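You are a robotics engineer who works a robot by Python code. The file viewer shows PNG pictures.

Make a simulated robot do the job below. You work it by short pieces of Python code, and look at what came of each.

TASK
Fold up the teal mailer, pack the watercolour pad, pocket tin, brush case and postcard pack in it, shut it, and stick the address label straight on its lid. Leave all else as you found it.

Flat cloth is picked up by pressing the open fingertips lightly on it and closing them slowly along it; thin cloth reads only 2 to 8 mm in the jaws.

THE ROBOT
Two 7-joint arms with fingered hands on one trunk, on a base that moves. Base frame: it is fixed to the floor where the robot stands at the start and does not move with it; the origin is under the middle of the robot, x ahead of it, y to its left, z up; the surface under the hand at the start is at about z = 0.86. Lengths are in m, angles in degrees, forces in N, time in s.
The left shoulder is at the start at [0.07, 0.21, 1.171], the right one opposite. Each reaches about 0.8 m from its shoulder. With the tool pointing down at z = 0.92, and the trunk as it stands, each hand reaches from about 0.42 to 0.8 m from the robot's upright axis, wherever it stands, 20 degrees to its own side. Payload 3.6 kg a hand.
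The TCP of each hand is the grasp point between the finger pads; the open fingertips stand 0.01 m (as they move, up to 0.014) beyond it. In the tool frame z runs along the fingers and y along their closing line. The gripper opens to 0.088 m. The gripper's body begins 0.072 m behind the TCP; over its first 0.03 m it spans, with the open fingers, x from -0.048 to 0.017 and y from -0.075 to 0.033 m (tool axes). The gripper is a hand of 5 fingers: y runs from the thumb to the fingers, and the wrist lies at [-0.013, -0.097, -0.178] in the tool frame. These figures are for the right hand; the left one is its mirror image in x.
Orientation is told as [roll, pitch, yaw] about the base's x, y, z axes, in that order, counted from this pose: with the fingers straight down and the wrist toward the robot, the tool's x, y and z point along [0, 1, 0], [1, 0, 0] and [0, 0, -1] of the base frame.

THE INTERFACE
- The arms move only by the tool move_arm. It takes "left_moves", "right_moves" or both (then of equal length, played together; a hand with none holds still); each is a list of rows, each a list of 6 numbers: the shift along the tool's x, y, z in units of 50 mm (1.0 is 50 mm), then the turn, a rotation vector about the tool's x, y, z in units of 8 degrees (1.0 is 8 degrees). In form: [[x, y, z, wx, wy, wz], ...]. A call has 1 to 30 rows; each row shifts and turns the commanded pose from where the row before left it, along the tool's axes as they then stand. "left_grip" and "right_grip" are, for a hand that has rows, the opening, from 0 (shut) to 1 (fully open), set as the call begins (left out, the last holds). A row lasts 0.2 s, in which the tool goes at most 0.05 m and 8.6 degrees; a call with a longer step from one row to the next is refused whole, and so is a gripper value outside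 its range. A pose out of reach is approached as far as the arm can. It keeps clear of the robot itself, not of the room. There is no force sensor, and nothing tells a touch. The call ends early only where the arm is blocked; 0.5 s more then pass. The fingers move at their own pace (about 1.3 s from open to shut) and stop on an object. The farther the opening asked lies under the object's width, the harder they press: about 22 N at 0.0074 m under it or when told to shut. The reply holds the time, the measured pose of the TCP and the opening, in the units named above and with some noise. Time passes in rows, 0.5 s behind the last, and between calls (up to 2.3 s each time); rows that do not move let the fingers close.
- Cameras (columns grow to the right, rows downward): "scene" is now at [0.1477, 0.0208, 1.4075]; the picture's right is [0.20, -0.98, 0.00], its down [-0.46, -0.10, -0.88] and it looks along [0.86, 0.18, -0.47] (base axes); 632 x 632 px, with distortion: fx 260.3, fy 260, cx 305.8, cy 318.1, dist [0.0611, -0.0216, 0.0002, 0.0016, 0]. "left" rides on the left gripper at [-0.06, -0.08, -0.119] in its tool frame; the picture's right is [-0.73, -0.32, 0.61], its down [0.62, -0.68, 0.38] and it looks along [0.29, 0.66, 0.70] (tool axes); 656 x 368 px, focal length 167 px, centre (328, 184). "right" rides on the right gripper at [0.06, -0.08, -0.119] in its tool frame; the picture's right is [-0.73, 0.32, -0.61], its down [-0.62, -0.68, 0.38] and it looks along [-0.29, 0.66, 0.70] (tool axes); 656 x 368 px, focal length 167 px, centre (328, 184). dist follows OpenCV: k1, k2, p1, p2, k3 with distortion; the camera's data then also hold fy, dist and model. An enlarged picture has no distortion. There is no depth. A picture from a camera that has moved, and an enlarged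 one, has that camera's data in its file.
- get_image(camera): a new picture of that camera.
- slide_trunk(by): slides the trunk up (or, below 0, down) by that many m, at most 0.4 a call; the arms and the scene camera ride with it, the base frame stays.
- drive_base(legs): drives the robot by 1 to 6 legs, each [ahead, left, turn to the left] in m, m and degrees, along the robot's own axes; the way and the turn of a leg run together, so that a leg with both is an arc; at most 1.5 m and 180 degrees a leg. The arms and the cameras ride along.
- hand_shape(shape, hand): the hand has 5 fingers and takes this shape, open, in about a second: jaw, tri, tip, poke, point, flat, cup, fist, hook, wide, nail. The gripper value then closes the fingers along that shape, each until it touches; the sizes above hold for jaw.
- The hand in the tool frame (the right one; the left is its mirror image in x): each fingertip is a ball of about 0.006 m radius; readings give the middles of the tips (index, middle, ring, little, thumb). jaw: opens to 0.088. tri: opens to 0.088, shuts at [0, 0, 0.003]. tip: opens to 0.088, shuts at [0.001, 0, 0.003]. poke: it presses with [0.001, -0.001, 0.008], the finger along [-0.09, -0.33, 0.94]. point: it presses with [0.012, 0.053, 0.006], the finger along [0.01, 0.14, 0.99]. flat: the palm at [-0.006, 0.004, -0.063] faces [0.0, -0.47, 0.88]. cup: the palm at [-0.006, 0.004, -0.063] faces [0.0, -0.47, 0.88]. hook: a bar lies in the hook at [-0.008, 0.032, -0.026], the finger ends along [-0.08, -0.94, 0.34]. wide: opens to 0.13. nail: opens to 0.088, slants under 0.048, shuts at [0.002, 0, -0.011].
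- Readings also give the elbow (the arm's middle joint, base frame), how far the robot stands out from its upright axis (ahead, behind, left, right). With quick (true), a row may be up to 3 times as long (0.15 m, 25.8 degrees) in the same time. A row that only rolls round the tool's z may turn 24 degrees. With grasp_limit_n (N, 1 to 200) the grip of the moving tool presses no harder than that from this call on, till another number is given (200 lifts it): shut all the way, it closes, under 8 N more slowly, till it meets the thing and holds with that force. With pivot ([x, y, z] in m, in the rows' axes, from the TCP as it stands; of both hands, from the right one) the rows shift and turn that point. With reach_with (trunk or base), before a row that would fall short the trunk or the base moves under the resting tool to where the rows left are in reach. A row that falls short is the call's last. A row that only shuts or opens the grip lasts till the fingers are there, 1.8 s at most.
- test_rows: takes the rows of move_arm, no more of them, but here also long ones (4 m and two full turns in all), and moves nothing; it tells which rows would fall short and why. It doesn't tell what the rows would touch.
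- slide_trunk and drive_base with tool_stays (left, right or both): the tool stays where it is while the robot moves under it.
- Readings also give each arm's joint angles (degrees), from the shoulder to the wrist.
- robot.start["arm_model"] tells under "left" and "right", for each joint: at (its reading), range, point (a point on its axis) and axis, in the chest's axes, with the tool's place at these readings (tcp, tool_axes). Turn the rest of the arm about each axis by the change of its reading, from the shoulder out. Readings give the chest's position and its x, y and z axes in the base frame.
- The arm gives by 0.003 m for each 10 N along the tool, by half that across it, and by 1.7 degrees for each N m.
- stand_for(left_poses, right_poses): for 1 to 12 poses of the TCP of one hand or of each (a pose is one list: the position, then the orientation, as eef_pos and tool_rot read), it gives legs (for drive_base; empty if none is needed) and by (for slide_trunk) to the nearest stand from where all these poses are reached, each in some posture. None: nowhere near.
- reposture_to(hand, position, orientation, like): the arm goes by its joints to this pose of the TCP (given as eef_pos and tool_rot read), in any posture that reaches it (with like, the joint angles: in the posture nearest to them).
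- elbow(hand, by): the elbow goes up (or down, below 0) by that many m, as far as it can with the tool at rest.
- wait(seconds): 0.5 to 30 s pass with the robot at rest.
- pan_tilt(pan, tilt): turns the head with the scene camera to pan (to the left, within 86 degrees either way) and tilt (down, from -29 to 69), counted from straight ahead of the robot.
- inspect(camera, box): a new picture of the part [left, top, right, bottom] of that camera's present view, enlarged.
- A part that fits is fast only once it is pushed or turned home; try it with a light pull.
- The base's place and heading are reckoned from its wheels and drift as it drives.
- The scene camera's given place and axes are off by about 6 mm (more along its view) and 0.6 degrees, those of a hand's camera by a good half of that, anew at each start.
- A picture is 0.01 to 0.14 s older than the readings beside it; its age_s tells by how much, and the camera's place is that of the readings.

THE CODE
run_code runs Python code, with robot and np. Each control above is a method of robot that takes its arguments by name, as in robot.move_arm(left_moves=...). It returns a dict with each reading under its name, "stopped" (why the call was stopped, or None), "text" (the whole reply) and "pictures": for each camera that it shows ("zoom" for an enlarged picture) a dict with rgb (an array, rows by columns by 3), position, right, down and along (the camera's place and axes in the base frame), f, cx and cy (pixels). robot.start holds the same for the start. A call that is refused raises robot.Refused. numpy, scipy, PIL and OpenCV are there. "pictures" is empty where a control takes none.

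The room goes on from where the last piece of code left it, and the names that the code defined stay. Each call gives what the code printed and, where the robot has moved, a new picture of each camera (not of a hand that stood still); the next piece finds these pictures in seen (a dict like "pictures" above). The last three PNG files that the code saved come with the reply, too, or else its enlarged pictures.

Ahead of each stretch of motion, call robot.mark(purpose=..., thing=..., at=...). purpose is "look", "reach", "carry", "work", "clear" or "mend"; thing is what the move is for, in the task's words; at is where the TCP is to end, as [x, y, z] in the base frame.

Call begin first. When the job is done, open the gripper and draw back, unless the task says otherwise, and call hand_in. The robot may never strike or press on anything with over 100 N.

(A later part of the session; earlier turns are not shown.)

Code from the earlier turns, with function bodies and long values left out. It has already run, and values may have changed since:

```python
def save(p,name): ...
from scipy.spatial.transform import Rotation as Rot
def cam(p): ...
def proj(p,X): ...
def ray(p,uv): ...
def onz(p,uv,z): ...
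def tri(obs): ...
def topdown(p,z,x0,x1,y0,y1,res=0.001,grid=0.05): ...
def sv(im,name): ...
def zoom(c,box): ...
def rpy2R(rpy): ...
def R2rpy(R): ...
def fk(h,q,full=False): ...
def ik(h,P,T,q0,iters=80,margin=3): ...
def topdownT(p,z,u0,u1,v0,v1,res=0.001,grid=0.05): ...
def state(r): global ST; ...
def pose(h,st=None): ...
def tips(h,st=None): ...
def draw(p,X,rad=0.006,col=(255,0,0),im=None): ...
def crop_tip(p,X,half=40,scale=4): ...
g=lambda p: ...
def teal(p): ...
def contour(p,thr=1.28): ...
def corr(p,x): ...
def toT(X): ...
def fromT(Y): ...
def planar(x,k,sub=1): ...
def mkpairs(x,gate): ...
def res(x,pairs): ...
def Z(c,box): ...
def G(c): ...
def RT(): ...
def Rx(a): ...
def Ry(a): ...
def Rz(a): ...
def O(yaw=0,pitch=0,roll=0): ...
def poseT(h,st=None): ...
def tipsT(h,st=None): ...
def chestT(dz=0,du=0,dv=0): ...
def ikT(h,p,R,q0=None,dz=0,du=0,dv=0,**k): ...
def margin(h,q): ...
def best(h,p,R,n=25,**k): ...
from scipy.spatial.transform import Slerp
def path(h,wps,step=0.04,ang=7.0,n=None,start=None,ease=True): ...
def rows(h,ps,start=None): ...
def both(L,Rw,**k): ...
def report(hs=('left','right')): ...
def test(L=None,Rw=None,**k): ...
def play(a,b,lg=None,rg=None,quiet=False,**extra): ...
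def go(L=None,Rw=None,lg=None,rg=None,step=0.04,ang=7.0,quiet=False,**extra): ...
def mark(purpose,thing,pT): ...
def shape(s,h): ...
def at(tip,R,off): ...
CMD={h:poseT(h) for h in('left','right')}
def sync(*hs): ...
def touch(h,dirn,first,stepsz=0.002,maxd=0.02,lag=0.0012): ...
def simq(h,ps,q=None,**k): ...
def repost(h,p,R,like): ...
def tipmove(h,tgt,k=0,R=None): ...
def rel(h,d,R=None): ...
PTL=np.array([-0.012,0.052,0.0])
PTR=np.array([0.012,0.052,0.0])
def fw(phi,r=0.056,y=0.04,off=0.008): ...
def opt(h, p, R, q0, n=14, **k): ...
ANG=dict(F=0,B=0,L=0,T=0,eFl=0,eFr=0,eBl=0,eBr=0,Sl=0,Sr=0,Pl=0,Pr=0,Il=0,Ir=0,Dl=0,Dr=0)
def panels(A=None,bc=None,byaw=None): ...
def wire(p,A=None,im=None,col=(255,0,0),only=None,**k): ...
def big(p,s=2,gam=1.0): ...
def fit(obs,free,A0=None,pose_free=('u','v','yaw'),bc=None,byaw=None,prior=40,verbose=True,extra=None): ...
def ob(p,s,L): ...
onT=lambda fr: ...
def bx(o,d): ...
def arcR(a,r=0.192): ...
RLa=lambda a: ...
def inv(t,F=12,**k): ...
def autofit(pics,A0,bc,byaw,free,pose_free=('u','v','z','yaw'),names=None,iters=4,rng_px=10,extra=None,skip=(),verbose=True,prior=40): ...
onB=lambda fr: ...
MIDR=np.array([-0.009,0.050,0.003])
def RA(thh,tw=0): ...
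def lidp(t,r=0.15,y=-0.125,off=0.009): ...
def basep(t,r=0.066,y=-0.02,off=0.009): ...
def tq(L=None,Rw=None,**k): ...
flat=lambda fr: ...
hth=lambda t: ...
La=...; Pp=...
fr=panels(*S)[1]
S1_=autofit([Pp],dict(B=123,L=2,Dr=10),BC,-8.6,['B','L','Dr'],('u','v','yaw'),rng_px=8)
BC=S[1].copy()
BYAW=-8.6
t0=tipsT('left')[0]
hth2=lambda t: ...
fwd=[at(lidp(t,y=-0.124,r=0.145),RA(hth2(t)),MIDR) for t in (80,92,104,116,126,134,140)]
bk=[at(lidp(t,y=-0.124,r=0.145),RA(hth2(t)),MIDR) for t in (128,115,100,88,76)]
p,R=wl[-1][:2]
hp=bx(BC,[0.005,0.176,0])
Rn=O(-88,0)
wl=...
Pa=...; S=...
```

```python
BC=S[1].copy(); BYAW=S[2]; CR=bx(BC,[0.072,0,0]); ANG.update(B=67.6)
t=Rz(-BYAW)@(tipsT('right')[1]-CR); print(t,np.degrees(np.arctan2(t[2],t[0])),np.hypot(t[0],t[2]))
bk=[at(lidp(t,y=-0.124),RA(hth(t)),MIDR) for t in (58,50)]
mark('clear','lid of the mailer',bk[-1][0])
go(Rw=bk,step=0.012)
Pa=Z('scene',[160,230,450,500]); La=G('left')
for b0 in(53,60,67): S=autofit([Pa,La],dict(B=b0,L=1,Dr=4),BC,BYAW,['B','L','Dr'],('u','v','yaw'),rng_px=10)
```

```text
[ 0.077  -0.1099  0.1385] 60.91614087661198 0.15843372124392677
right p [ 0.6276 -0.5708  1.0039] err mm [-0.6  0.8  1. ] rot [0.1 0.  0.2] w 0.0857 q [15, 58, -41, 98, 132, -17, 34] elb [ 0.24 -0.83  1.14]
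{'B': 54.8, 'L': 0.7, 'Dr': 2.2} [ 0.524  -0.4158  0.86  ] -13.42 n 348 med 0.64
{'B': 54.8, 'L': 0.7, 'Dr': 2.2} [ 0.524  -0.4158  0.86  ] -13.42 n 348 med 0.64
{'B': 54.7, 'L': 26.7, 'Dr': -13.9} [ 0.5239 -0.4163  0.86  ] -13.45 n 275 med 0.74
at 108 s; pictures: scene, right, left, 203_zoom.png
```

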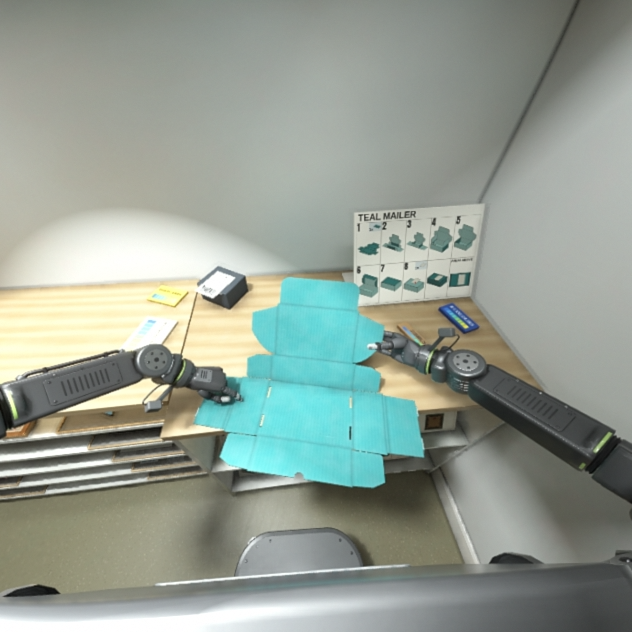

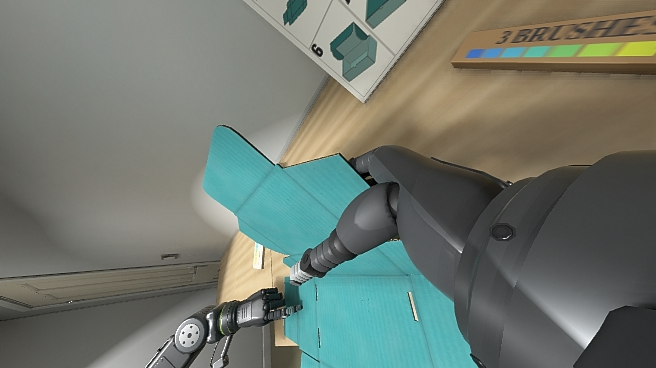

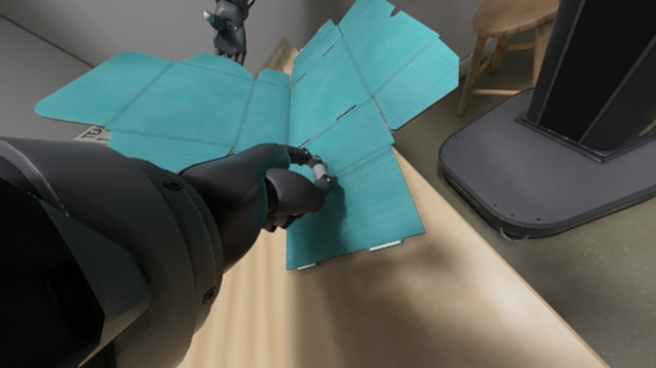

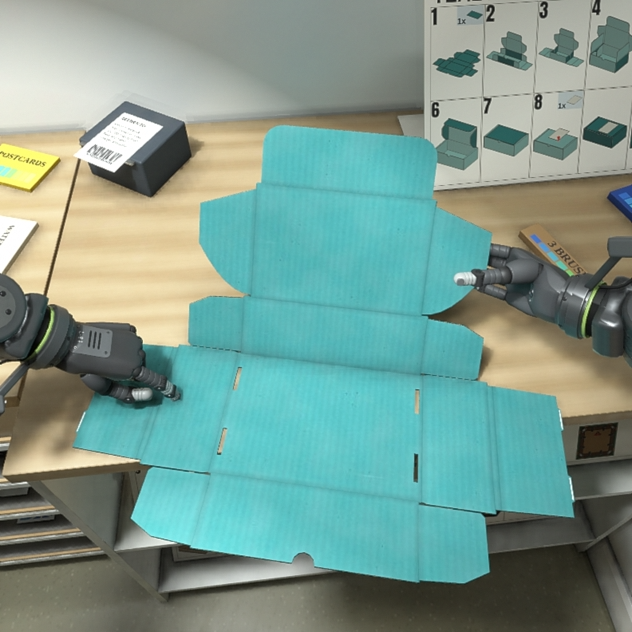

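```python
bk=[at(lidp(t,y=-0.124),RA(hth(t)),MIDR) for t in (42,)]
go(Rw=bk,step=0.012)
Pa=Z('scene',[160,230,450,500]); La=G('left')
for b0 in(45,53): S=autofit([Pa,La],dict(B=b0,L=1,Dr=2),BC,BYAW,['B','L','Dr'],('u','v','yaw'),rng_px=10)
```

```text
right p [ 0.6447 -0.5753  0.9923] err mm [-0.8  0.3  1.2] rot [-0.1 -0.3  0.3] w 0.0857 q [22, 57, -47, 93, 131, -21, 40] elb [ 0.26 -0.82  1.14]
{'B': 49.8, 'L': 0.6, 'Dr': 3.5} [ 0.524  -0.4157  0.86  ] -13.43 n 346 med 0.63
{'B': 49.9, 'L': 0.5, 'Dr': 1.2} [ 0.524  -0.4158  0.86  ] -13.44 n 346 med 0.65
at 109 s; pictures: scene, right, 207_zoom.png
```

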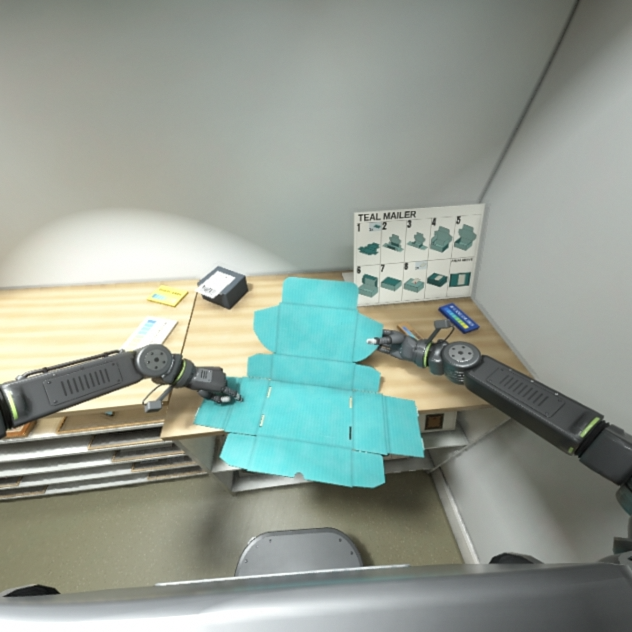

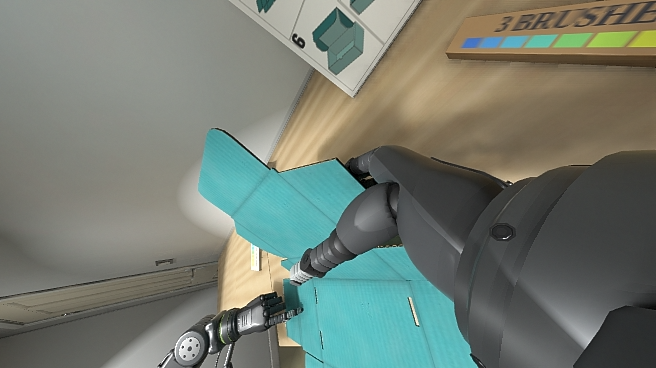

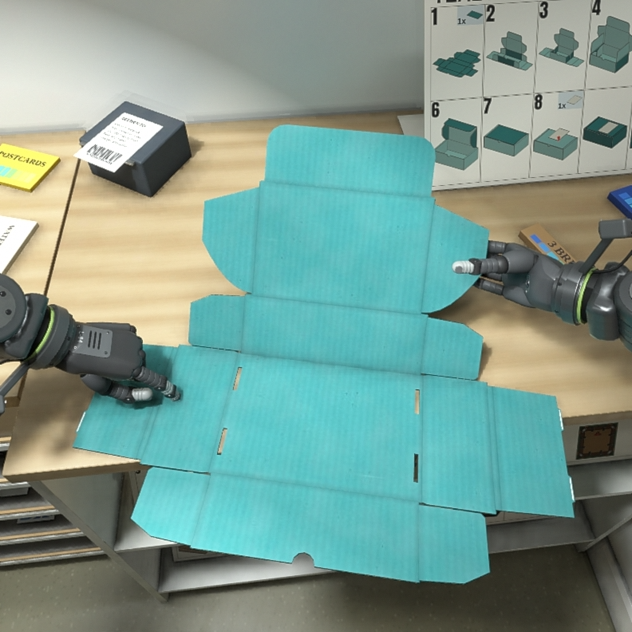

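```python
ANG.update(B=50,L=0.5,Dr=2); BC=S[1].copy(); BYAW=S[2]; CR=bx(BC,[0.072,0,0])
def RA2(thh,tau): return RA(thh,0)@Rx(tau)
print((Rz(-BYAW)@RA2(90,40))@np.array([0,-0.149,-0.178]))
tau=lambda t:np.interp(t,[45,90,125,150,175],[12,25,45,62,74])
thh=lambda t:np.interp(t,[45,90,175],[55,96,178])
w0=at(lidp(47,r=0.135,y=-0.19,off=0.02),RA2(thh(47),tau(47)),PTR)
w1=at(lidp(48,r=0.135,y=-0.147,off=0.014),RA2(thh(48),tau(48)),PTR)
sw=[at(lidp(t,r=0.135,y=-0.147),RA2(thh(t),tau(t)),PTR) for t in (52,65,78,90,102,114,126,138,150,160,168,173)]
tq(Rw=[w0,w1]+sw); simq('right',path('right',[w0,w1]+sw));
```

```text
[ 0.0003 -0.2321 -0.    ]
  T 24 every row is in reach
0 [ 17  55 -40  88 135 -28  32] 0.0 [ 0.25 -0.81  1.13]
3 [ 11  49 -30  80 143 -46  14] 0.0 [ 0.24 -0.8   1.1 ]
6 [  2  46 -20  83 145 -54  -9] 0.0 [ 0.21 -0.79  1.08]
9 [ -2  44 -15  83 144 -65 -29] 0.0 [ 0.19 -0.78  1.07]
12 [ -1  43 -15  80 139 -76 -44] 0.0 [ 0.2  -0.78  1.07]
15 [  0  48 -20  82 135 -77 -61] 0.0 [ 0.2  -0.79  1.09]
18 [ -2  51 -20  90 124 -73 -71] 0.0 [ 0.19 -0.8   1.1 ]
21 [ -9  55 -19 100 113 -62 -79] 0.0 [ 0.17 -0.82  1.12]
23 [-13  56 -19 105 106 -54 -83] 0.0 [ 0.16 -0.82  1.12]
at 109 s; pictures: scene
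```

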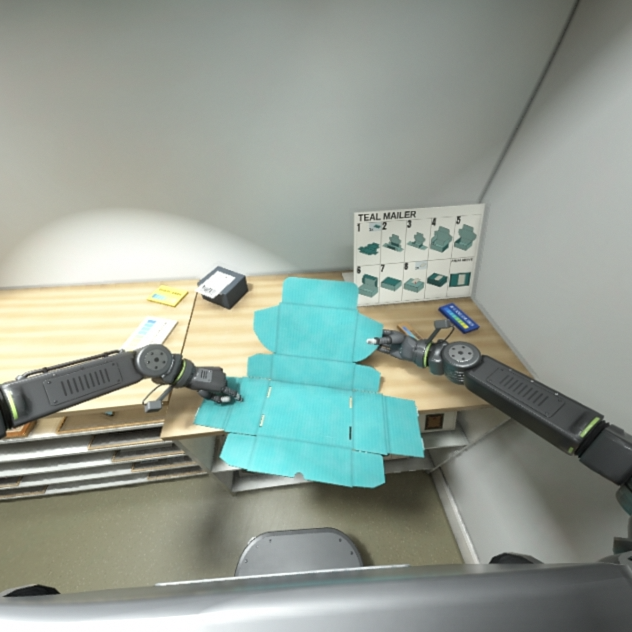

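```python
sync('right')
mark('reach','lid of the mailer',w1[0])
go(Rw=[rel('right',Rz(BYAW)@[0,-0.045,0]),w0],step=0.03); shape('point','right')
go(Rw=[w1],step=0.02); print(ST['right_fingertips'])
Pa=Z('scene',[330,290,430,390]); sv(draw(Pa,tips('right'),im=wire(Pa)),'a.png')
fr=panels()[1]
for t in tipsT('right'): print(fr['Dr'][1].T@(t-fr['Dr'][0]))
```

```text
right p [ 0.6027 -0.6402  0.9627] err mm [-0.6  1.5 -0.1] rot [ 0.2  0.1 -0.3] w 0.0857 q [11, 50, -29, 74, 144, -52, 14] elb [ 0.24 -0.8   1.1 ]
right point [[0.012, 0.056, -0.0006], [-0.0087, -0.0056, -0.0431], [-0.0212, -0.0075, -0.0486], [-0.0314, -0.0091, -0.0492], [0.015, 0.0274, -0.0226]] 0.0
right p [ 0.6071 -0.5986  0.9684] err mm [-0.1  0.1  0.5] rot [ 0.2  0.4 -0. ] w 0.0 q [11, 49, -30, 80, 141, -45, 17] elb [ 0.24 -0.8   1.1 ]
[[0.0119, 0.0518, 0.0002], [-0.0079, -0.0065, -0.0482], [-0.0208, -0.0088, -0.0532], [-0.0311, -0.008, -0.057], [0.0145, 0.0261, -0.0229]]
[ 0.0431  0.0591 -0.0202]
[0.1047 0.0339 0.021 ]
[0.11   0.0209 0.0204]
[0.1134 0.0109 0.0175]
[ 0.072   0.0593 -0.0012]
at 113 s; pictures: scene, right, a.png
```

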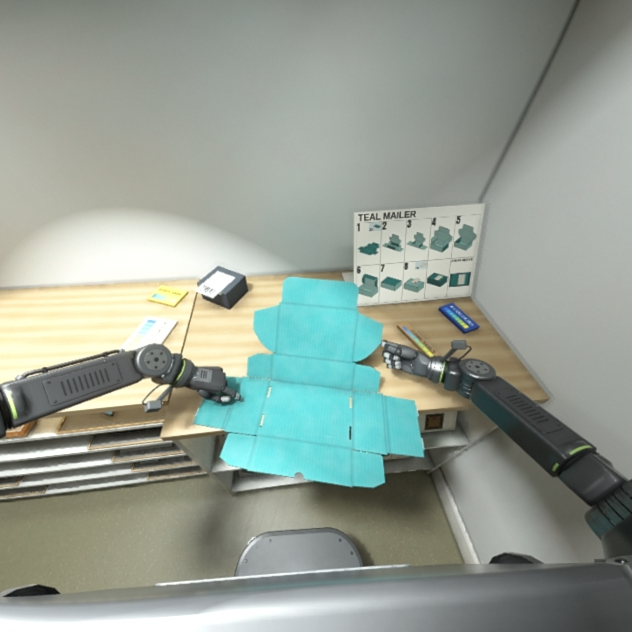

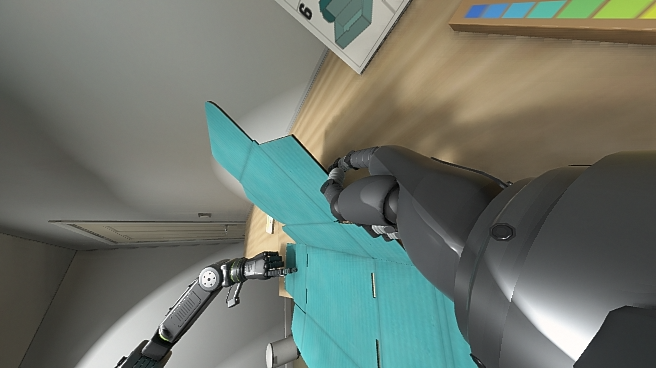

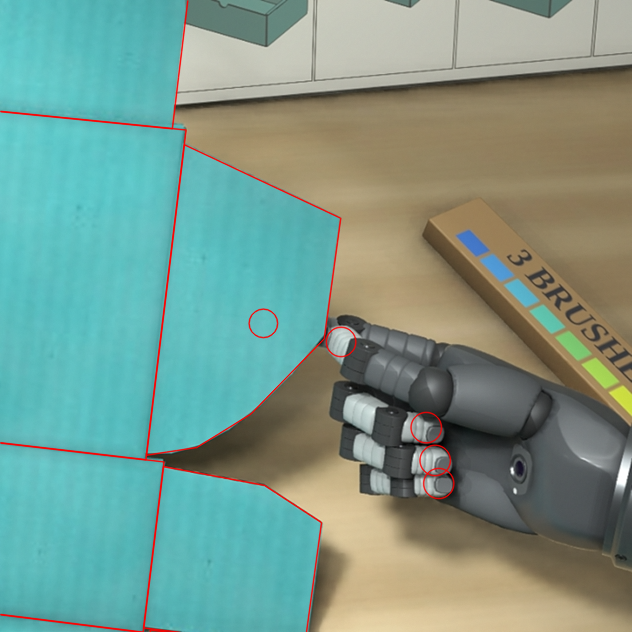

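```python
SW=lambda t,y=-0.147,r=0.137:at(lidp(t,r=r,y=y),RA2(thh(t),tau(t)),PTR)
mark('work','back wall of the mailer',SW(173)[0])
go(Rw=[SW(t) for t in (52,65,78,90,102,114,126,138)],step=0.02); report(['left'])
Pa=Z('scene',[160,290,470,520]); La=G('left')
S=autofit([Pa,La],dict(B=128,L=10,Dr=14),BC,BYAW,['B','L','Dr'],('u','v','yaw'),rng_px=10); sv(wire(Pa,S[0],bc=S[1],byaw=S[2]),'a.png')
fr=panels(*S)[1]; t=tipsT('right')[0]; print(fr['Dr'][1].T@(t-fr['Dr'][0]))
```

```text
right p [ 0.4483 -0.5917  0.9262] err mm [ 0.4  0.2 -0.5] rot [ 0.   0.1 -0.1] w 0.0806 q [0, 52, -22, 88, 132, -74, -68] elb [ 0.2  -0.81  1.1 ]
left p [ 0.5771 -0.1938  0.8656] err mm [0.  1.6 6.6] rot [-1.4  0.2  0.3] w 0.0807 q [57, 53, -92, 90, 110, -40, -70] elb [0.39 0.07 1.19]
{'B': 132.4, 'L': 4.0, 'Dr': 5.5} [ 0.5237 -0.415   0.86  ] -13.58 n 397 med 0.92
[ 0.0439  0.0598 -0.0065]
at 117 s; pictures: scene, right, left, a.png
```

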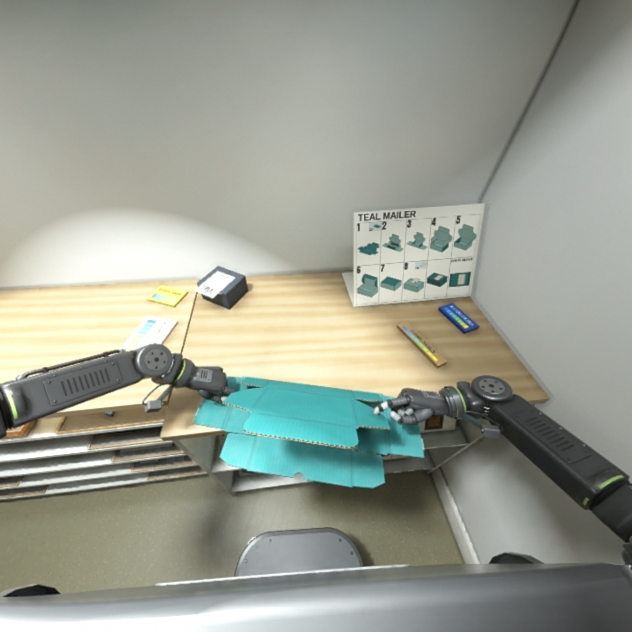

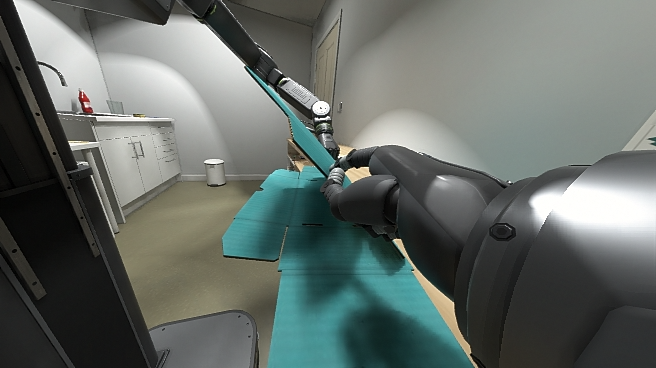

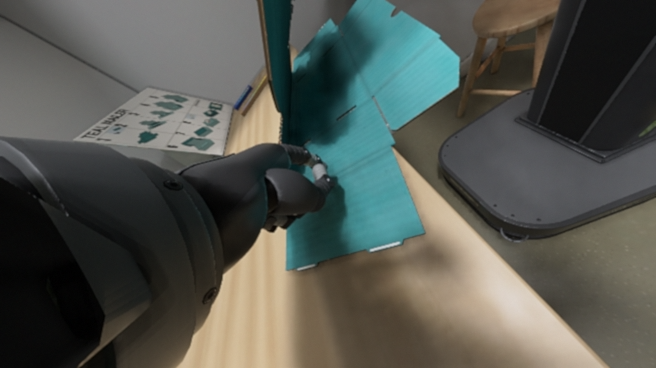

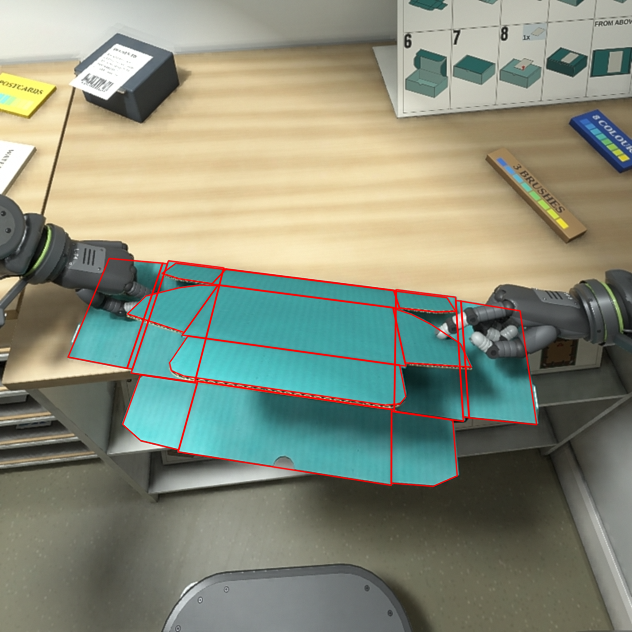

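```python
go(Rw=[SW(t,y=-0.145) for t in (150,160,168,172)],step=0.015); report(['left'])
state(robot.wait(seconds=2.0))
Pp=Z('scene',[160,290,470,560]); La=G('left'); Ra=G('right')
S=autofit([Pp,La,Ra],dict(B=166,L=5,Dr=8),BC,BYAW,['B','L','Dr'],('u','v','yaw'),rng_px=8); sv(np.vstack([wire(Ra,S[0],bc=S[1],byaw=S[2]),wire(La,S[0],bc=S[1],byaw=S[2])]),'a.png')
```

```text
right p [ 0.4282 -0.5927  0.8724] err mm [-0.1  0.3  1. ] rot [ 0.2  0.5 -0.1] w 0.0806 q [-11, 59, -23, 105, 109, -51, -82] elb [ 0.17 -0.83  1.13]
left p [ 0.5772 -0.1938  0.8657] err mm [0.1 1.5 6.7] rot [-1.4  0.2  0.3] w 0.0001 q [57, 53, -92, 89, 110, -40, -70] elb [0.39 0.07 1.19]
{'B': 160.2, 'L': 20.1, 'Dr': 2.8} [ 0.5227 -0.4143  0.86  ] -13.95 n 417 med 1.61
at 121 s; pictures: scene, right, left, a.png
```

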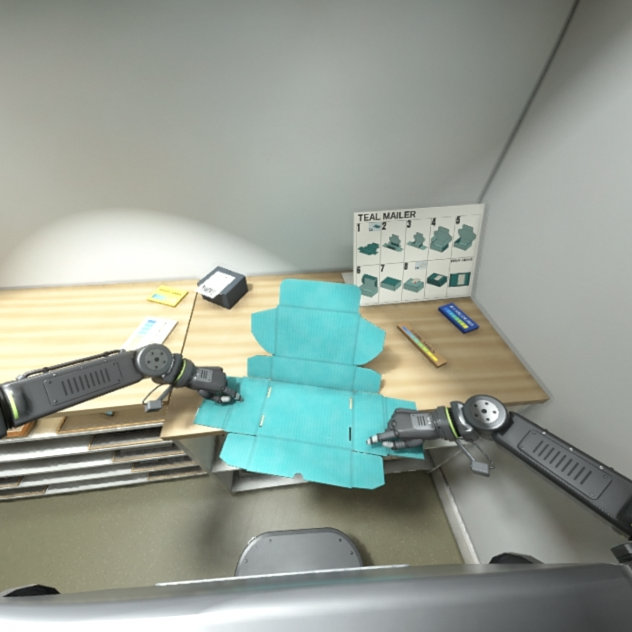

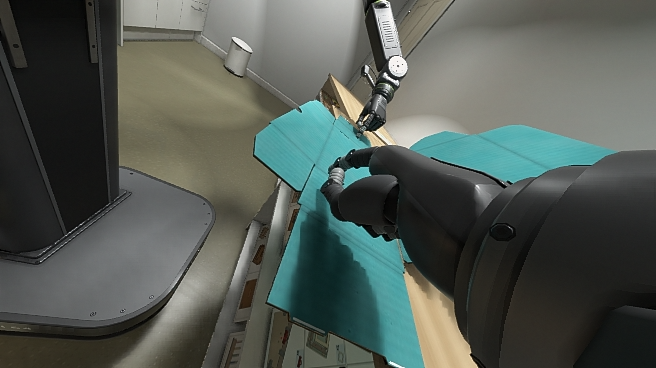

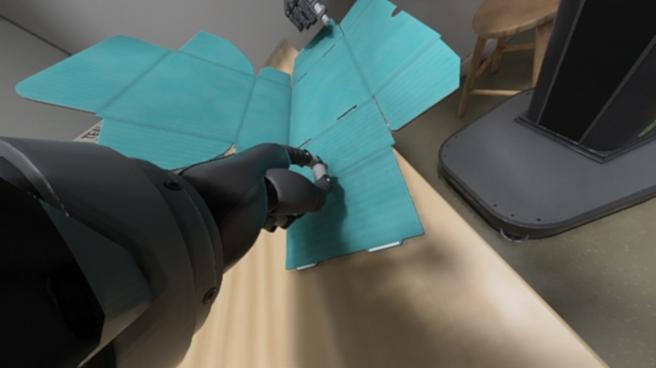

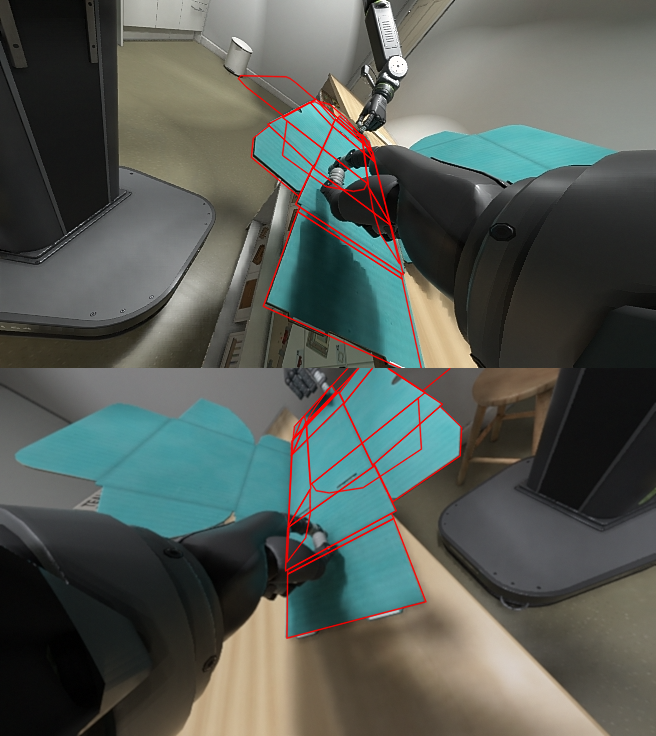

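```python
Pa=Z('scene',[160,230,450,500])
for b0,d0 in((56,10),(60,25),(64,35)): S=autofit([Pa,La],dict(B=b0,L=2,Dr=d0),BC,BYAW,['B','L','Dr','Dl','eBl','eBr','T','F'],('u','v','yaw'),rng_px=12)
S=autofit([Pa,La],dict(B=56,L=2,Dr=10),BC,BYAW,['B','L','Dr','Dl','eBl','eBr','T','F'],('u','v','yaw'),rng_px=12,iters=5)
sv(wire(Pa,S[0],bc=S[1],byaw=S[2]),'a.png'); sv(wire(La,S[0],bc=S[1],byaw=S[2]),'b.png'); print(ST['right_fingertips'])
```

```text
{'B': 59.9, 'L': -0.5, 'Dr': 22.0, 'Dl': -0.0, 'eBl': -0.5, 'eBr': -2.5, 'T': 0.9, 'F': 7.3} [ 0.5224 -0.4154  0.86  ] -13.93 n 357 med 0.57
{'B': 59.9, 'L': -0.5, 'Dr': 22.0, 'Dl': -0.0, 'eBl': -0.5, 'eBr': -2.5, 'T': 0.9, 'F': 7.3} [ 0.5224 -0.4154  0.86  ] -13.93 n 357 med 0.57
{'B': 59.9, 'L': -0.5, 'Dr': 22.0, 'Dl': 0.0, 'eBl': -0.5, 'eBr': -2.5, 'T': 0.9, 'F': 7.3} [ 0.5224 -0.4154  0.86  ] -13.93 n 357 med 0.57
{'B': 59.8, 'L': -0.5, 'Dr': 22.1, 'Dl': 0.0, 'eBl': -0.4, 'eBr': -2.5, 'T': 0.9, 'F': 7.3} [ 0.5224 -0.4154  0.86  ] -13.93 n 356 med 0.57
[[0.0119, 0.0521, -0.0007], [-0.0079, -0.0065, -0.0482], [-0.0208, -0.0088, -0.0532], [-0.0311, -0.008, -0.057], [0.0145, 0.0261, -0.0229]]
at 121 s; pictures: a.png, b.png
```

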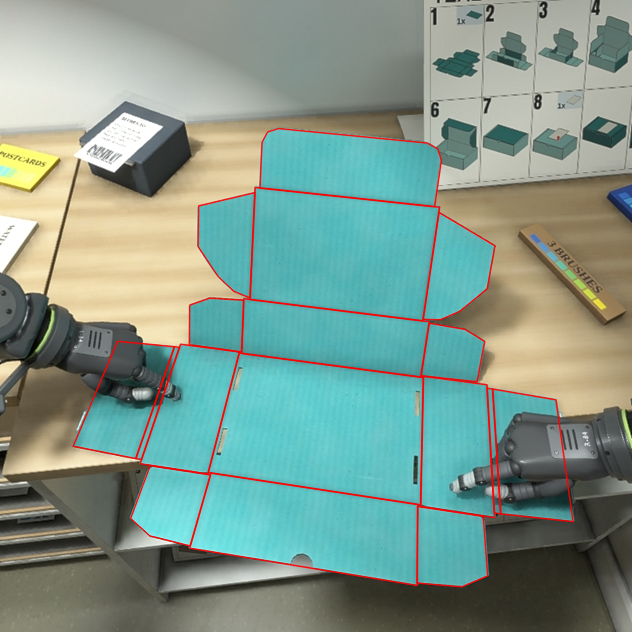

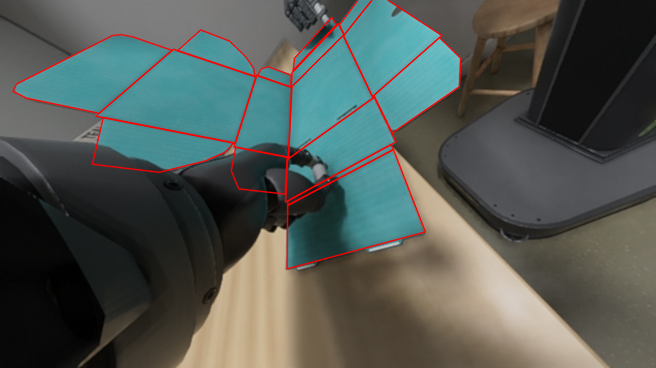

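```python
BC=S[1].copy(); BYAW=S[2]; CR=bx(BC,[0.072,0,0]); ANG.update(B=60,L=0,Dr=22,F=7)
piv=tipsT('left')[0].copy(); piv[2]=0.860
def rotp(p,a): return piv+Rz(a)@(np.array(p)-piv)
sync('right'); Rp=O(62,5)
e0=bx(BC,[-0.088,-0.222,0]); e1=bx(BC,[-0.076,-0.222,-0.006])
wr=[at(bx(BC,[-0.085,-0.21,0.035]),O(68,-5),PTR),at(e0+[0,0,-0.006],Rp,PTR)+(0.02,)]
pu=[at(rotp(e1,a),Rp,PTR) for a in (0,3,6,10.3)]
print(rotp(e1,10.3),rotp(BC,10))
if tq(Rw=wr+pu):
    mark('mend','teal mailer',pu[-1][0])
    go(Rw=wr,step=0.03); go(Rw=pu,step=0.012); report(['left'])
    Pa=Z('scene',[160,230,450,500]); La=G('left')
    S=autofit([Pa,La],{},rotp(BC,9.7),BYAW+9.7,['B','F'],('u','v','yaw'),rng_px=14,iters=5); sv(wire(Pa,S[0],bc=S[1],byaw=S[2]),'a.png')
```

```text
[ 0.4632 -0.6375  0.854 ] [ 0.5522 -0.4207  0.86  ]
  T 8 every row is in reach
right p [ 0.3697 -0.66    0.8585] err mm [-0.   1.1 -0. ] rot [ 0.1 -0.3 -0.1] w 0.0806 q [-32, 79, -20, 121, 73, -26, -40] elb [ 0.16 -0.87  1.23]
right p [ 0.4493 -0.6888  0.8576] err mm [-0.2  0.1 -0.9] rot [ 0.2 -0.3 -0.1] w 0.0001 q [-11, 68, -23, 108, 84, -44, -54] elb [ 0.17 -0.86  1.17]
left p [ 0.5767 -0.1954  0.8655] err mm [-0.4 -0.   6.5] rot [-1.3  0.1  0.4] w 0.081 q [57, 53, -92, 89, 110, -40, -70] elb [0.39 0.07 1.19]
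{'B': 58.0, 'F': 6.6} [ 0.5524 -0.4224  0.86  ] -3.96 n 358 med 0.69
at 125 s; pictures: scene, right, left, a.png
```

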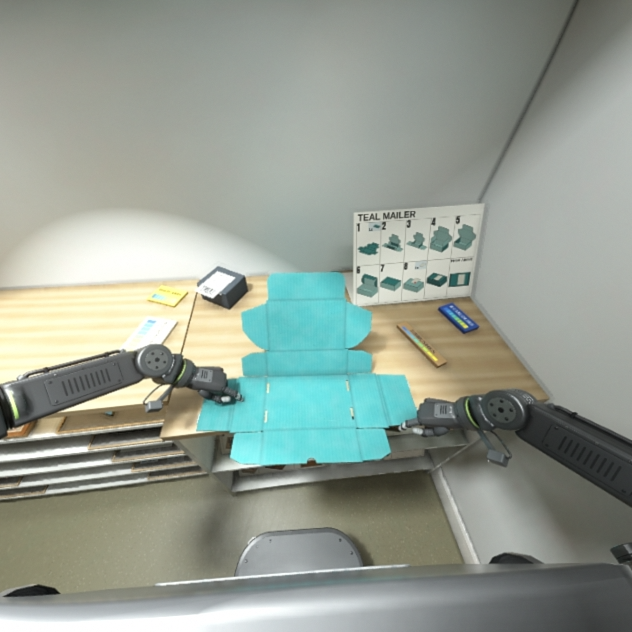

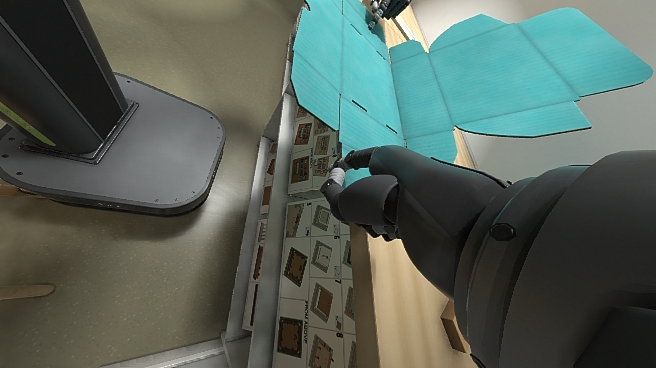

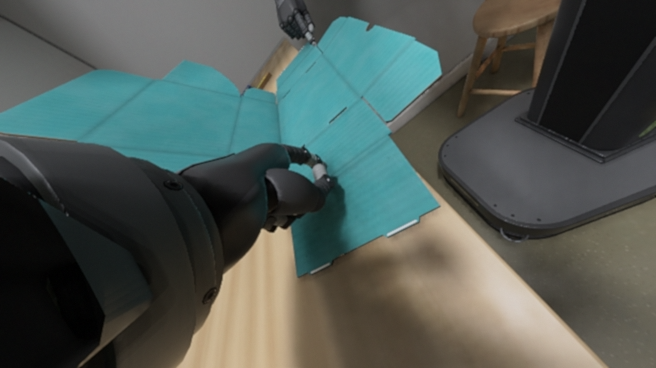

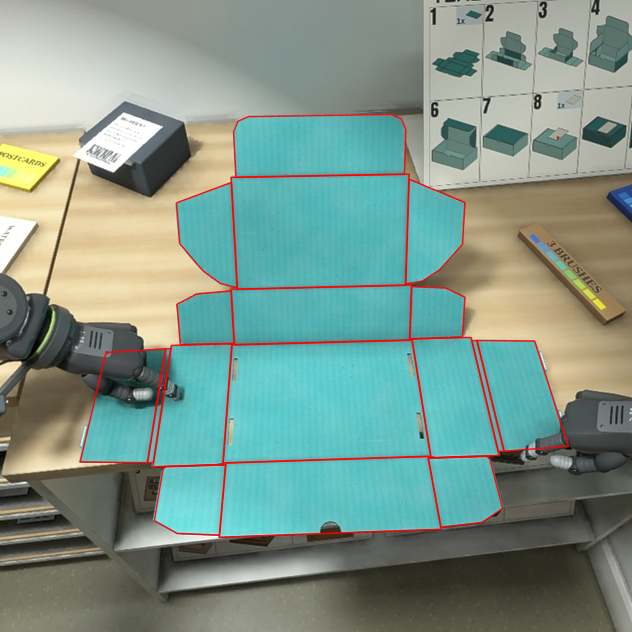

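```python
BC=S[1].copy(); BYAW=S[2]; CR=bx(BC,[0.072,0,0]); ANG.update(B=58,F=6.6)
def fw(phi,r=0.058,y=0.078,off=0.009):
    a=np.radians(phi); return bx(BC,[-0.072-r*np.cos(a)-off*np.sin(a),y,r*np.sin(a)-off*np.cos(a)])
RFw=lambda f:O(40,np.interp(f,[0,80,150,180],[-35,-33,-8,-3]))
wr=[at(bx(BC,[-0.12,-0.225,-0.012]),O(58,-5),PTR),at(bx(BC,[-0.175,-0.17,-0.035]),O(48,-28),PTR),at(bx(BC,[-0.17,0.05,-0.04]),RFw(0),PTR),at(bx(BC,[-0.132,0.078,-0.036]),RFw(0),PTR)]
arc=[at(fw(f),RFw(f),PTR) for f in (7,20,35,50,65,80,95,110,125)]
if tq(Rw=wr+arc+[at(fw(165),RFw(165),PTR)]):
    mark('reach','front wall of the mailer',wr[-1][0]); go(Rw=wr,step=0.035)
    mark('work','front wall of the mailer',at(fw(140),RFw(140),PTR)[0]); go(Rw=arc,step=0.013); report(['left'])
    Pa=Z('scene',[160,260,450,520]); La=G('left')
    S=autofit([Pa,La],dict(F=122),BC,BYAW,['F','eFl','eFr'],('u','v','yaw'),rng_px=12,iters=5); sv(wire(Pa,S[0],bc=S[1],byaw=S[2]),'a.png'); sv(wire(La,S[0],bc=S[1],byaw=S[2]),'b.png')
```

```text
T 20 right hand would fall short: row 19, 20 (row 19: joint 5 at its end (1 is at the shoulder); short by 0.016 m and 6.0 degrees; another posture of the arm reaches the last pose; with reach_with the robot looks for a place from which the rows are in reach)
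at 125 s; pictures: scene
```

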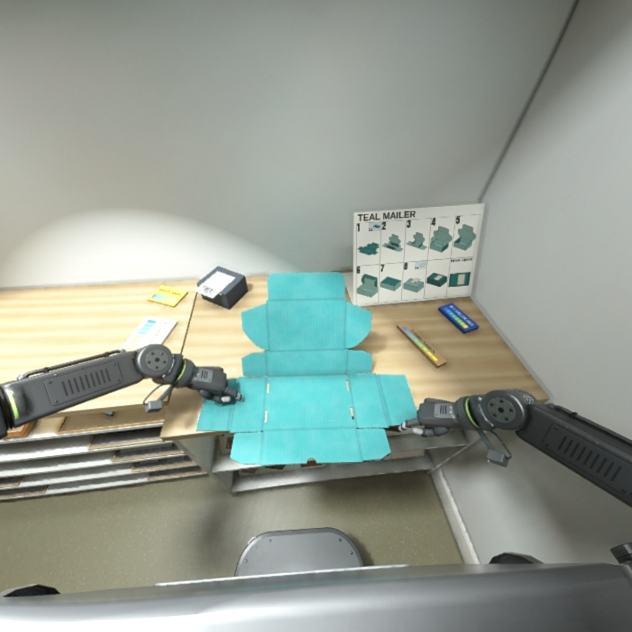

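```python
def plan(y0,y1,p0=-35,y=0.078):
    R=lambda f:O(np.interp(f,[0,150],[y0,y1]),np.interp(f,[0,80,150,180],[p0,p0+2,-8,-3]))
    wr=[at(bx(BC,[-0.12,-0.225,-0.012]),O((62+y0)/2,-8),PTR),at(bx(BC,[-0.175,-0.17,-0.035]),O(y0,p0+5),PTR),at(bx(BC,[-0.17,y-0.028,-0.04]),R(0),PTR),at(bx(BC,[-0.132,y,-0.036]),R(0),PTR)]
    return wr,R
for y0,y1,p0 in((30,30,-35),(25,35,-35),(50,55,-35),(60,65,-30),(35,60,-35),(45,45,-25)):
    wr,R=plan(y0,y1,p0); print(y0,y1,p0); tq(Rw=wr+[at(fw(f),R(f),PTR) for f in (7,35,65,95,125,165)])
wr,R=plan(40,40); simq('right',path('right',wr+[at(fw(f),R(f),PTR) for f in (7,35,65,95,125,165)]));
```

```text
30 30 -35
  T 21 right hand would fall short: row 19, 20, 21 (row 19: joint 5 at its end (1 is at the shoulder); short by 0.003 m and 1.0 degrees; another posture of the arm reaches the last pose; with reach_with the robot looks for a place from which the rows are in reach)
25 35 -35
  T 22 right hand would fall short: row 20, 21, 22 (row 20: joint 5 at its end (1 is at the shoulder); short by 0.006 m and 2.0 degrees; another posture of the arm reaches the last pose; with reach_with the robot looks for a place from which the rows are in reach)
50 55 -35
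  T 20 every row is in reach
60 65 -30
  T 18 every row is in reach
35 60 -35
  T 22 every row is in reach
45 45 -25
  T 18 every row is in reach
0 [-16  69 -21 108  86 -39 -55] 0.0 [ 0.16 -0.86  1.18]
3 [-45  58  -3 109 115 -24 -89] 0.0 [ 0.08 -0.83  1.16]
6 [ -47   27    5  100  126  -38 -120] 0.0 [-0.   -0.71  1.1 ]
9 [ -44   19   -8  104  117  -28 -121] 0.0 [-0.   -0.66  1.07]
12 [ -38    9  -20  100  110  -20 -123] 0.0 [ 0.02 -0.61  1.04]
15 [  -9   38  -59  117  128   22 -112] 0.0 [ 0.15 -0.74  1.04]
18 [  81   22 -143  121  158   58  -61] 0.007 [ 0.46 -0.69  1.24]
19 [  82   23 -143  116  158   49  -59] 0.024 [ 0.46 -0.69  1.24]
20 [  83   23 -143  114  158   45  -58] 0.032 [ 0.46 -0.69  1.24]
at 125 s; pictures: scene
```

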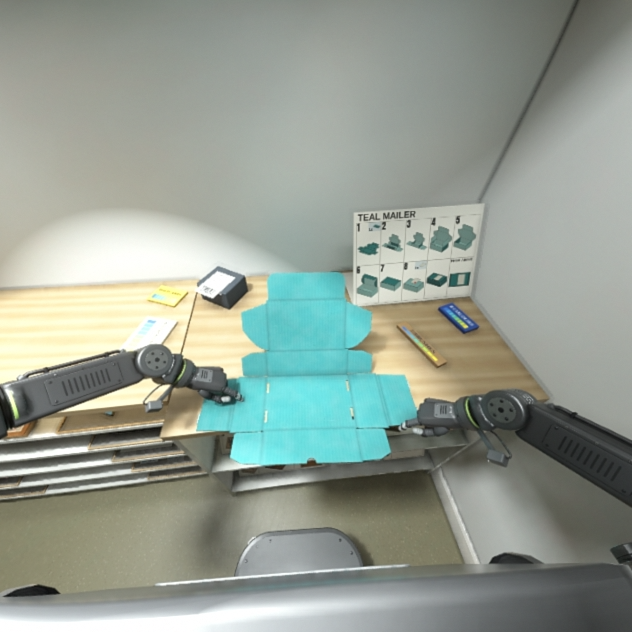

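```python
for prm in((33,38,-24),(36,42,-24),(45,45,-25)):
    wr,RFw=plan(*prm)
    if tq(Rw=wr+[at(fw(f),RFw(f),PTR) for f in (7,20,35,50,65,80,95,110,125,145,165)],step=0.025): break
print(prm)
arc=[at(fw(f),RFw(f),PTR) for f in (7,20,35,50,65,80,95,110,125)]
mark('reach','front wall of the mailer',wr[-1][0]); ok=go(Rw=wr,step=0.035)
mark('work','front wall of the mailer',at(fw(140),RFw(140),PTR)[0]); ok=ok and go(Rw=arc,step=0.013); report(['left'])
Pa=Z('scene',[160,260,450,520]); La=G('left')
S=autofit([Pa,La],dict(F=122),BC,BYAW,['F','eFl','eFr'],('u','v','yaw'),rng_px=12,iters=5); sv(wire(Pa,S[0],bc=S[1],byaw=S[2]),'a.png'); sv(wire(La,S[0],bc=S[1],byaw=S[2]),'b.png')
```

```text
T 27 every row is in reach
(33, 38, -24)
right p [ 0.3937 -0.3712  0.8027] err mm [ 0.9  0.2 -0.1] rot [-0.1 -0.7 -0.4] w 0.0001 q [-17, 29, -55, 108, 126, 26, -116] elb [ 0.11 -0.7   1.03]
right p [ 0.4637 -0.3785  0.9035] err mm [-15.    3.1   2.5] rot [ 1.9 -2.8  0.1] w 0.0001 q [50, 40, -109, 126, 163, 58, -99] elb [ 0.37 -0.75  1.13]
left p [ 0.5781 -0.1946  0.8654] err mm [1.  0.8 6.4] rot [-1.5  0.1  0.3] w 0.0 q [57, 53, -92, 89, 110, -40, -70] elb [0.39 0.07 1.19]
{'F': 107.0, 'eFl': -1.0, 'eFr': 1.5} [ 0.5601 -0.4214  0.86  ] -1.99 n 415 med 0.9
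at 133 s; pictures: scene, right, left, a.png, b.png
```

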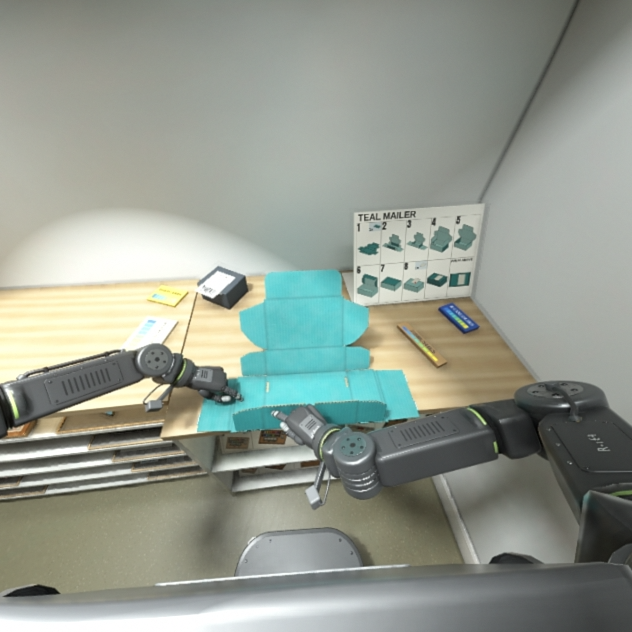

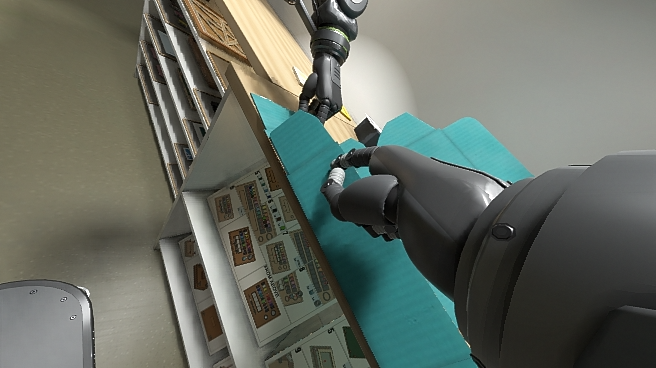

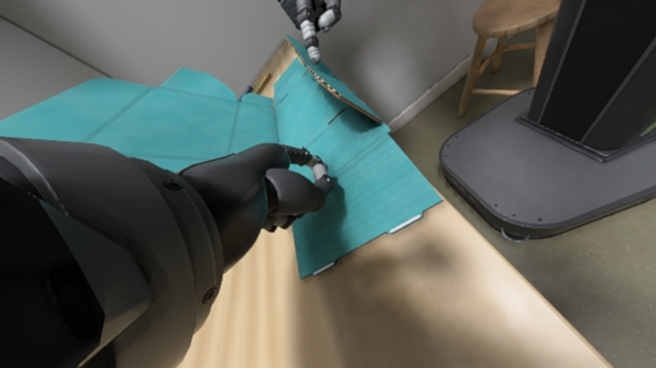

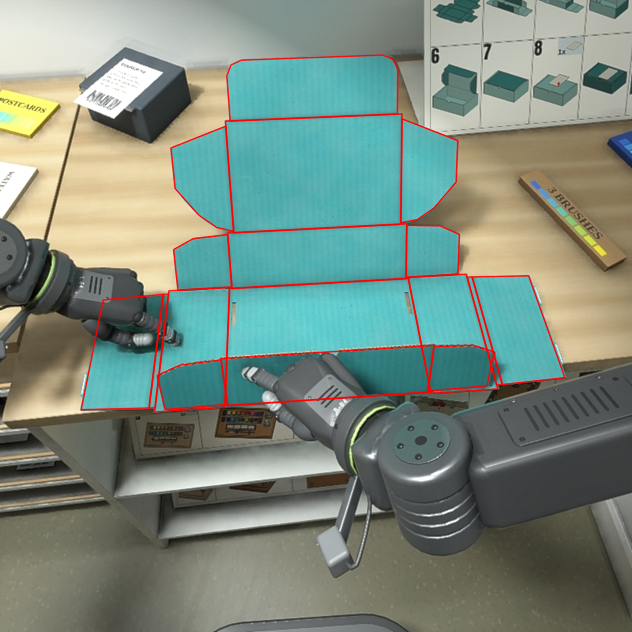

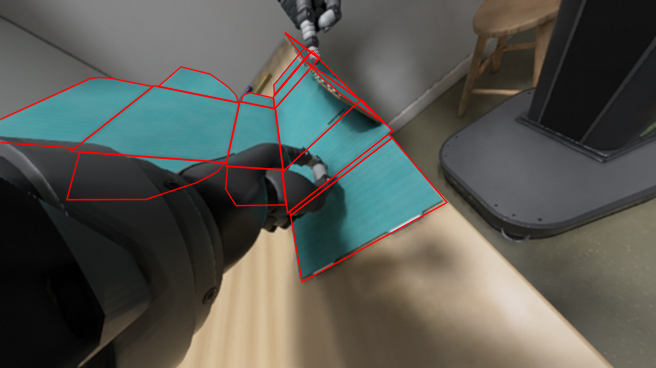

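```python
def cmdpose(h):
    r=robot.test_rows(**{h+'_moves':[[0,0,0,0,0,0]]})
    T=np.array(r[h+' fingertips at the last pose, as now bent (base frame)'])@RT(); return T,r['text']
T,tx=cmdpose('right'); print(tx[:300]); print(T[0],tipsT('right')[0],CMD['right'][0]+CMD['right'][1]@PTR); print(ST['stopped'])
```

```text
every row is in reach
right fingertips at the last pose, as now bent (base frame): [[0.597, -0.096, 0.919], [0.579, -0.17, 0.945], [0.589, -0.18, 0.95], [0.597, -0.185, 0.953], [0.577, -0.126, 0.93]]
[ 0.5023 -0.3367  0.919 ] [ 0.4987 -0.3341  0.9228] [ 0.5118 -0.3414  0.9127]
None
at 133 s; pictures: scene
```

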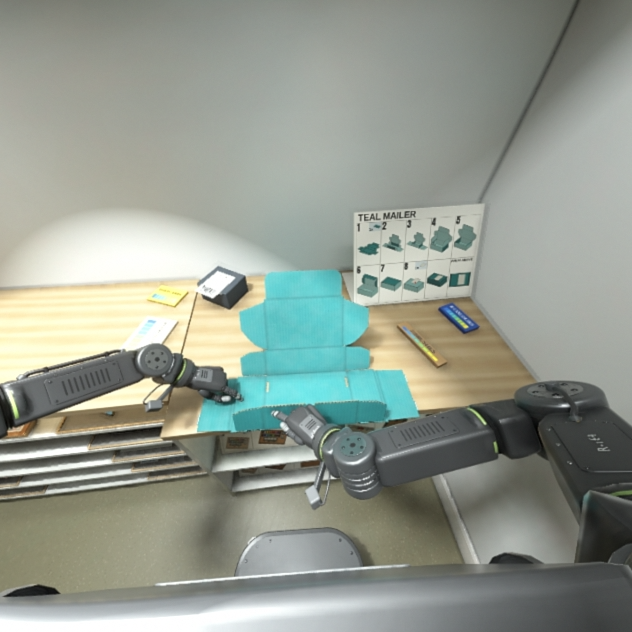

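```python
def resync(h):
    T,_=cmdpose(h); p,R=poseT(h); CMD[h]=(p+(T-tipsT(h)).mean(0),R)
_mv=robot.move_arm
def play(a,b,lg=None,rg=None,quiet=False,**extra):
    global LAST
    n=len(a or b); nch=int(np.ceil(n/30)); cuts=np.linspace(0,n,nch+1).round().astype(int)
    for i,j in zip(cuts[:-1],cuts[1:]):
        kw=dict(extra)
        if a: kw['left_moves']=rows('left',a[i:j])
        if b: kw['right_moves']=rows('right',b[i:j])
        if a and lg is not None: kw['left_grip']=float(lg)
        if b and rg is not None: kw['right_grip']=float(rg)
        r=robot.move_arm(**kw); state(r); LAST=r['text']
        if a: CMD['left']=a[j-1]
        if b: CMD['right']=b[j-1]
        odd=[x for x in r['text'].split('\n') if not any(x.startswith(k) for k in('time_s','left_','right_','trunk travel','robot x','stands out','chest ','head pan'))]
        if odd: print('NOTE',odd)
        if r['stopped'] or any('short' in x for x in odd):
            print('STOPPED',r['stopped']); report()
            for h,z in(('left',a),('right',b)):
                if z: resync(h)
            return False
    if not quiet: report([h for h,z in(('left',a),('right',b)) if z])
    return True
resync('right'); BC=S[1].copy(); BYAW=S[2]; CR=bx(BC,[0.072,0,0])
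print(R2rpy(CMD['right'][1]))
for y1,p1 in((50,-12),(60,-12),(70,-12),(60,-5),(75,-5)):
    R0_=CMD['right'][1]; sl=Slerp([0,1],Rot.from_matrix([R0_,O(y1,p1)]))
    w=[at(fw(f,y=0.08),sl(k).as_matrix(),PTR) for f,k in((110,0.3),(120,0.7),(135,1),(150,1),(165,1))]
    print(y1,p1); tq(Rw=w,step=0.01); q=simq('right',path('right',w,step=0.03)[-1:])
```

```text
[ -0.2 -16.4  37.3]
50 -12
  T 8 every row is in reach
0 [  81   25 -138  111  161   36  -70] 0.0 [ 0.46 -0.7   1.24]
60 -12
  T 9 every row is in reach
0 [  81   28 -136  106  155   22  -72] 0.0 [ 0.45 -0.71  1.24]
70 -12
  T 10 every row is in reach
0 [  79   30 -130  100  155    7  -81] 0.0 [ 0.44 -0.72  1.23]
60 -5
  T 9 right hand would fall short: row 3 (row 3: joint 3, 5 at its end (1 is at the shoulder); short by 0.009 m and 5.0 degrees; another posture of the arm reaches the last pose; with reach_with the robot looks for a place from which the rows are in reach)
0 [  75   33 -128  105  161   17  -85] 0.03 [ 0.43 -0.73  1.22]
75 -5
  T 11 every row is in reach
0 [  88   22 -139   99  161    4  -80] 0.0 [ 0.47 -0.69  1.27]
at 133 s; pictures: scene
```

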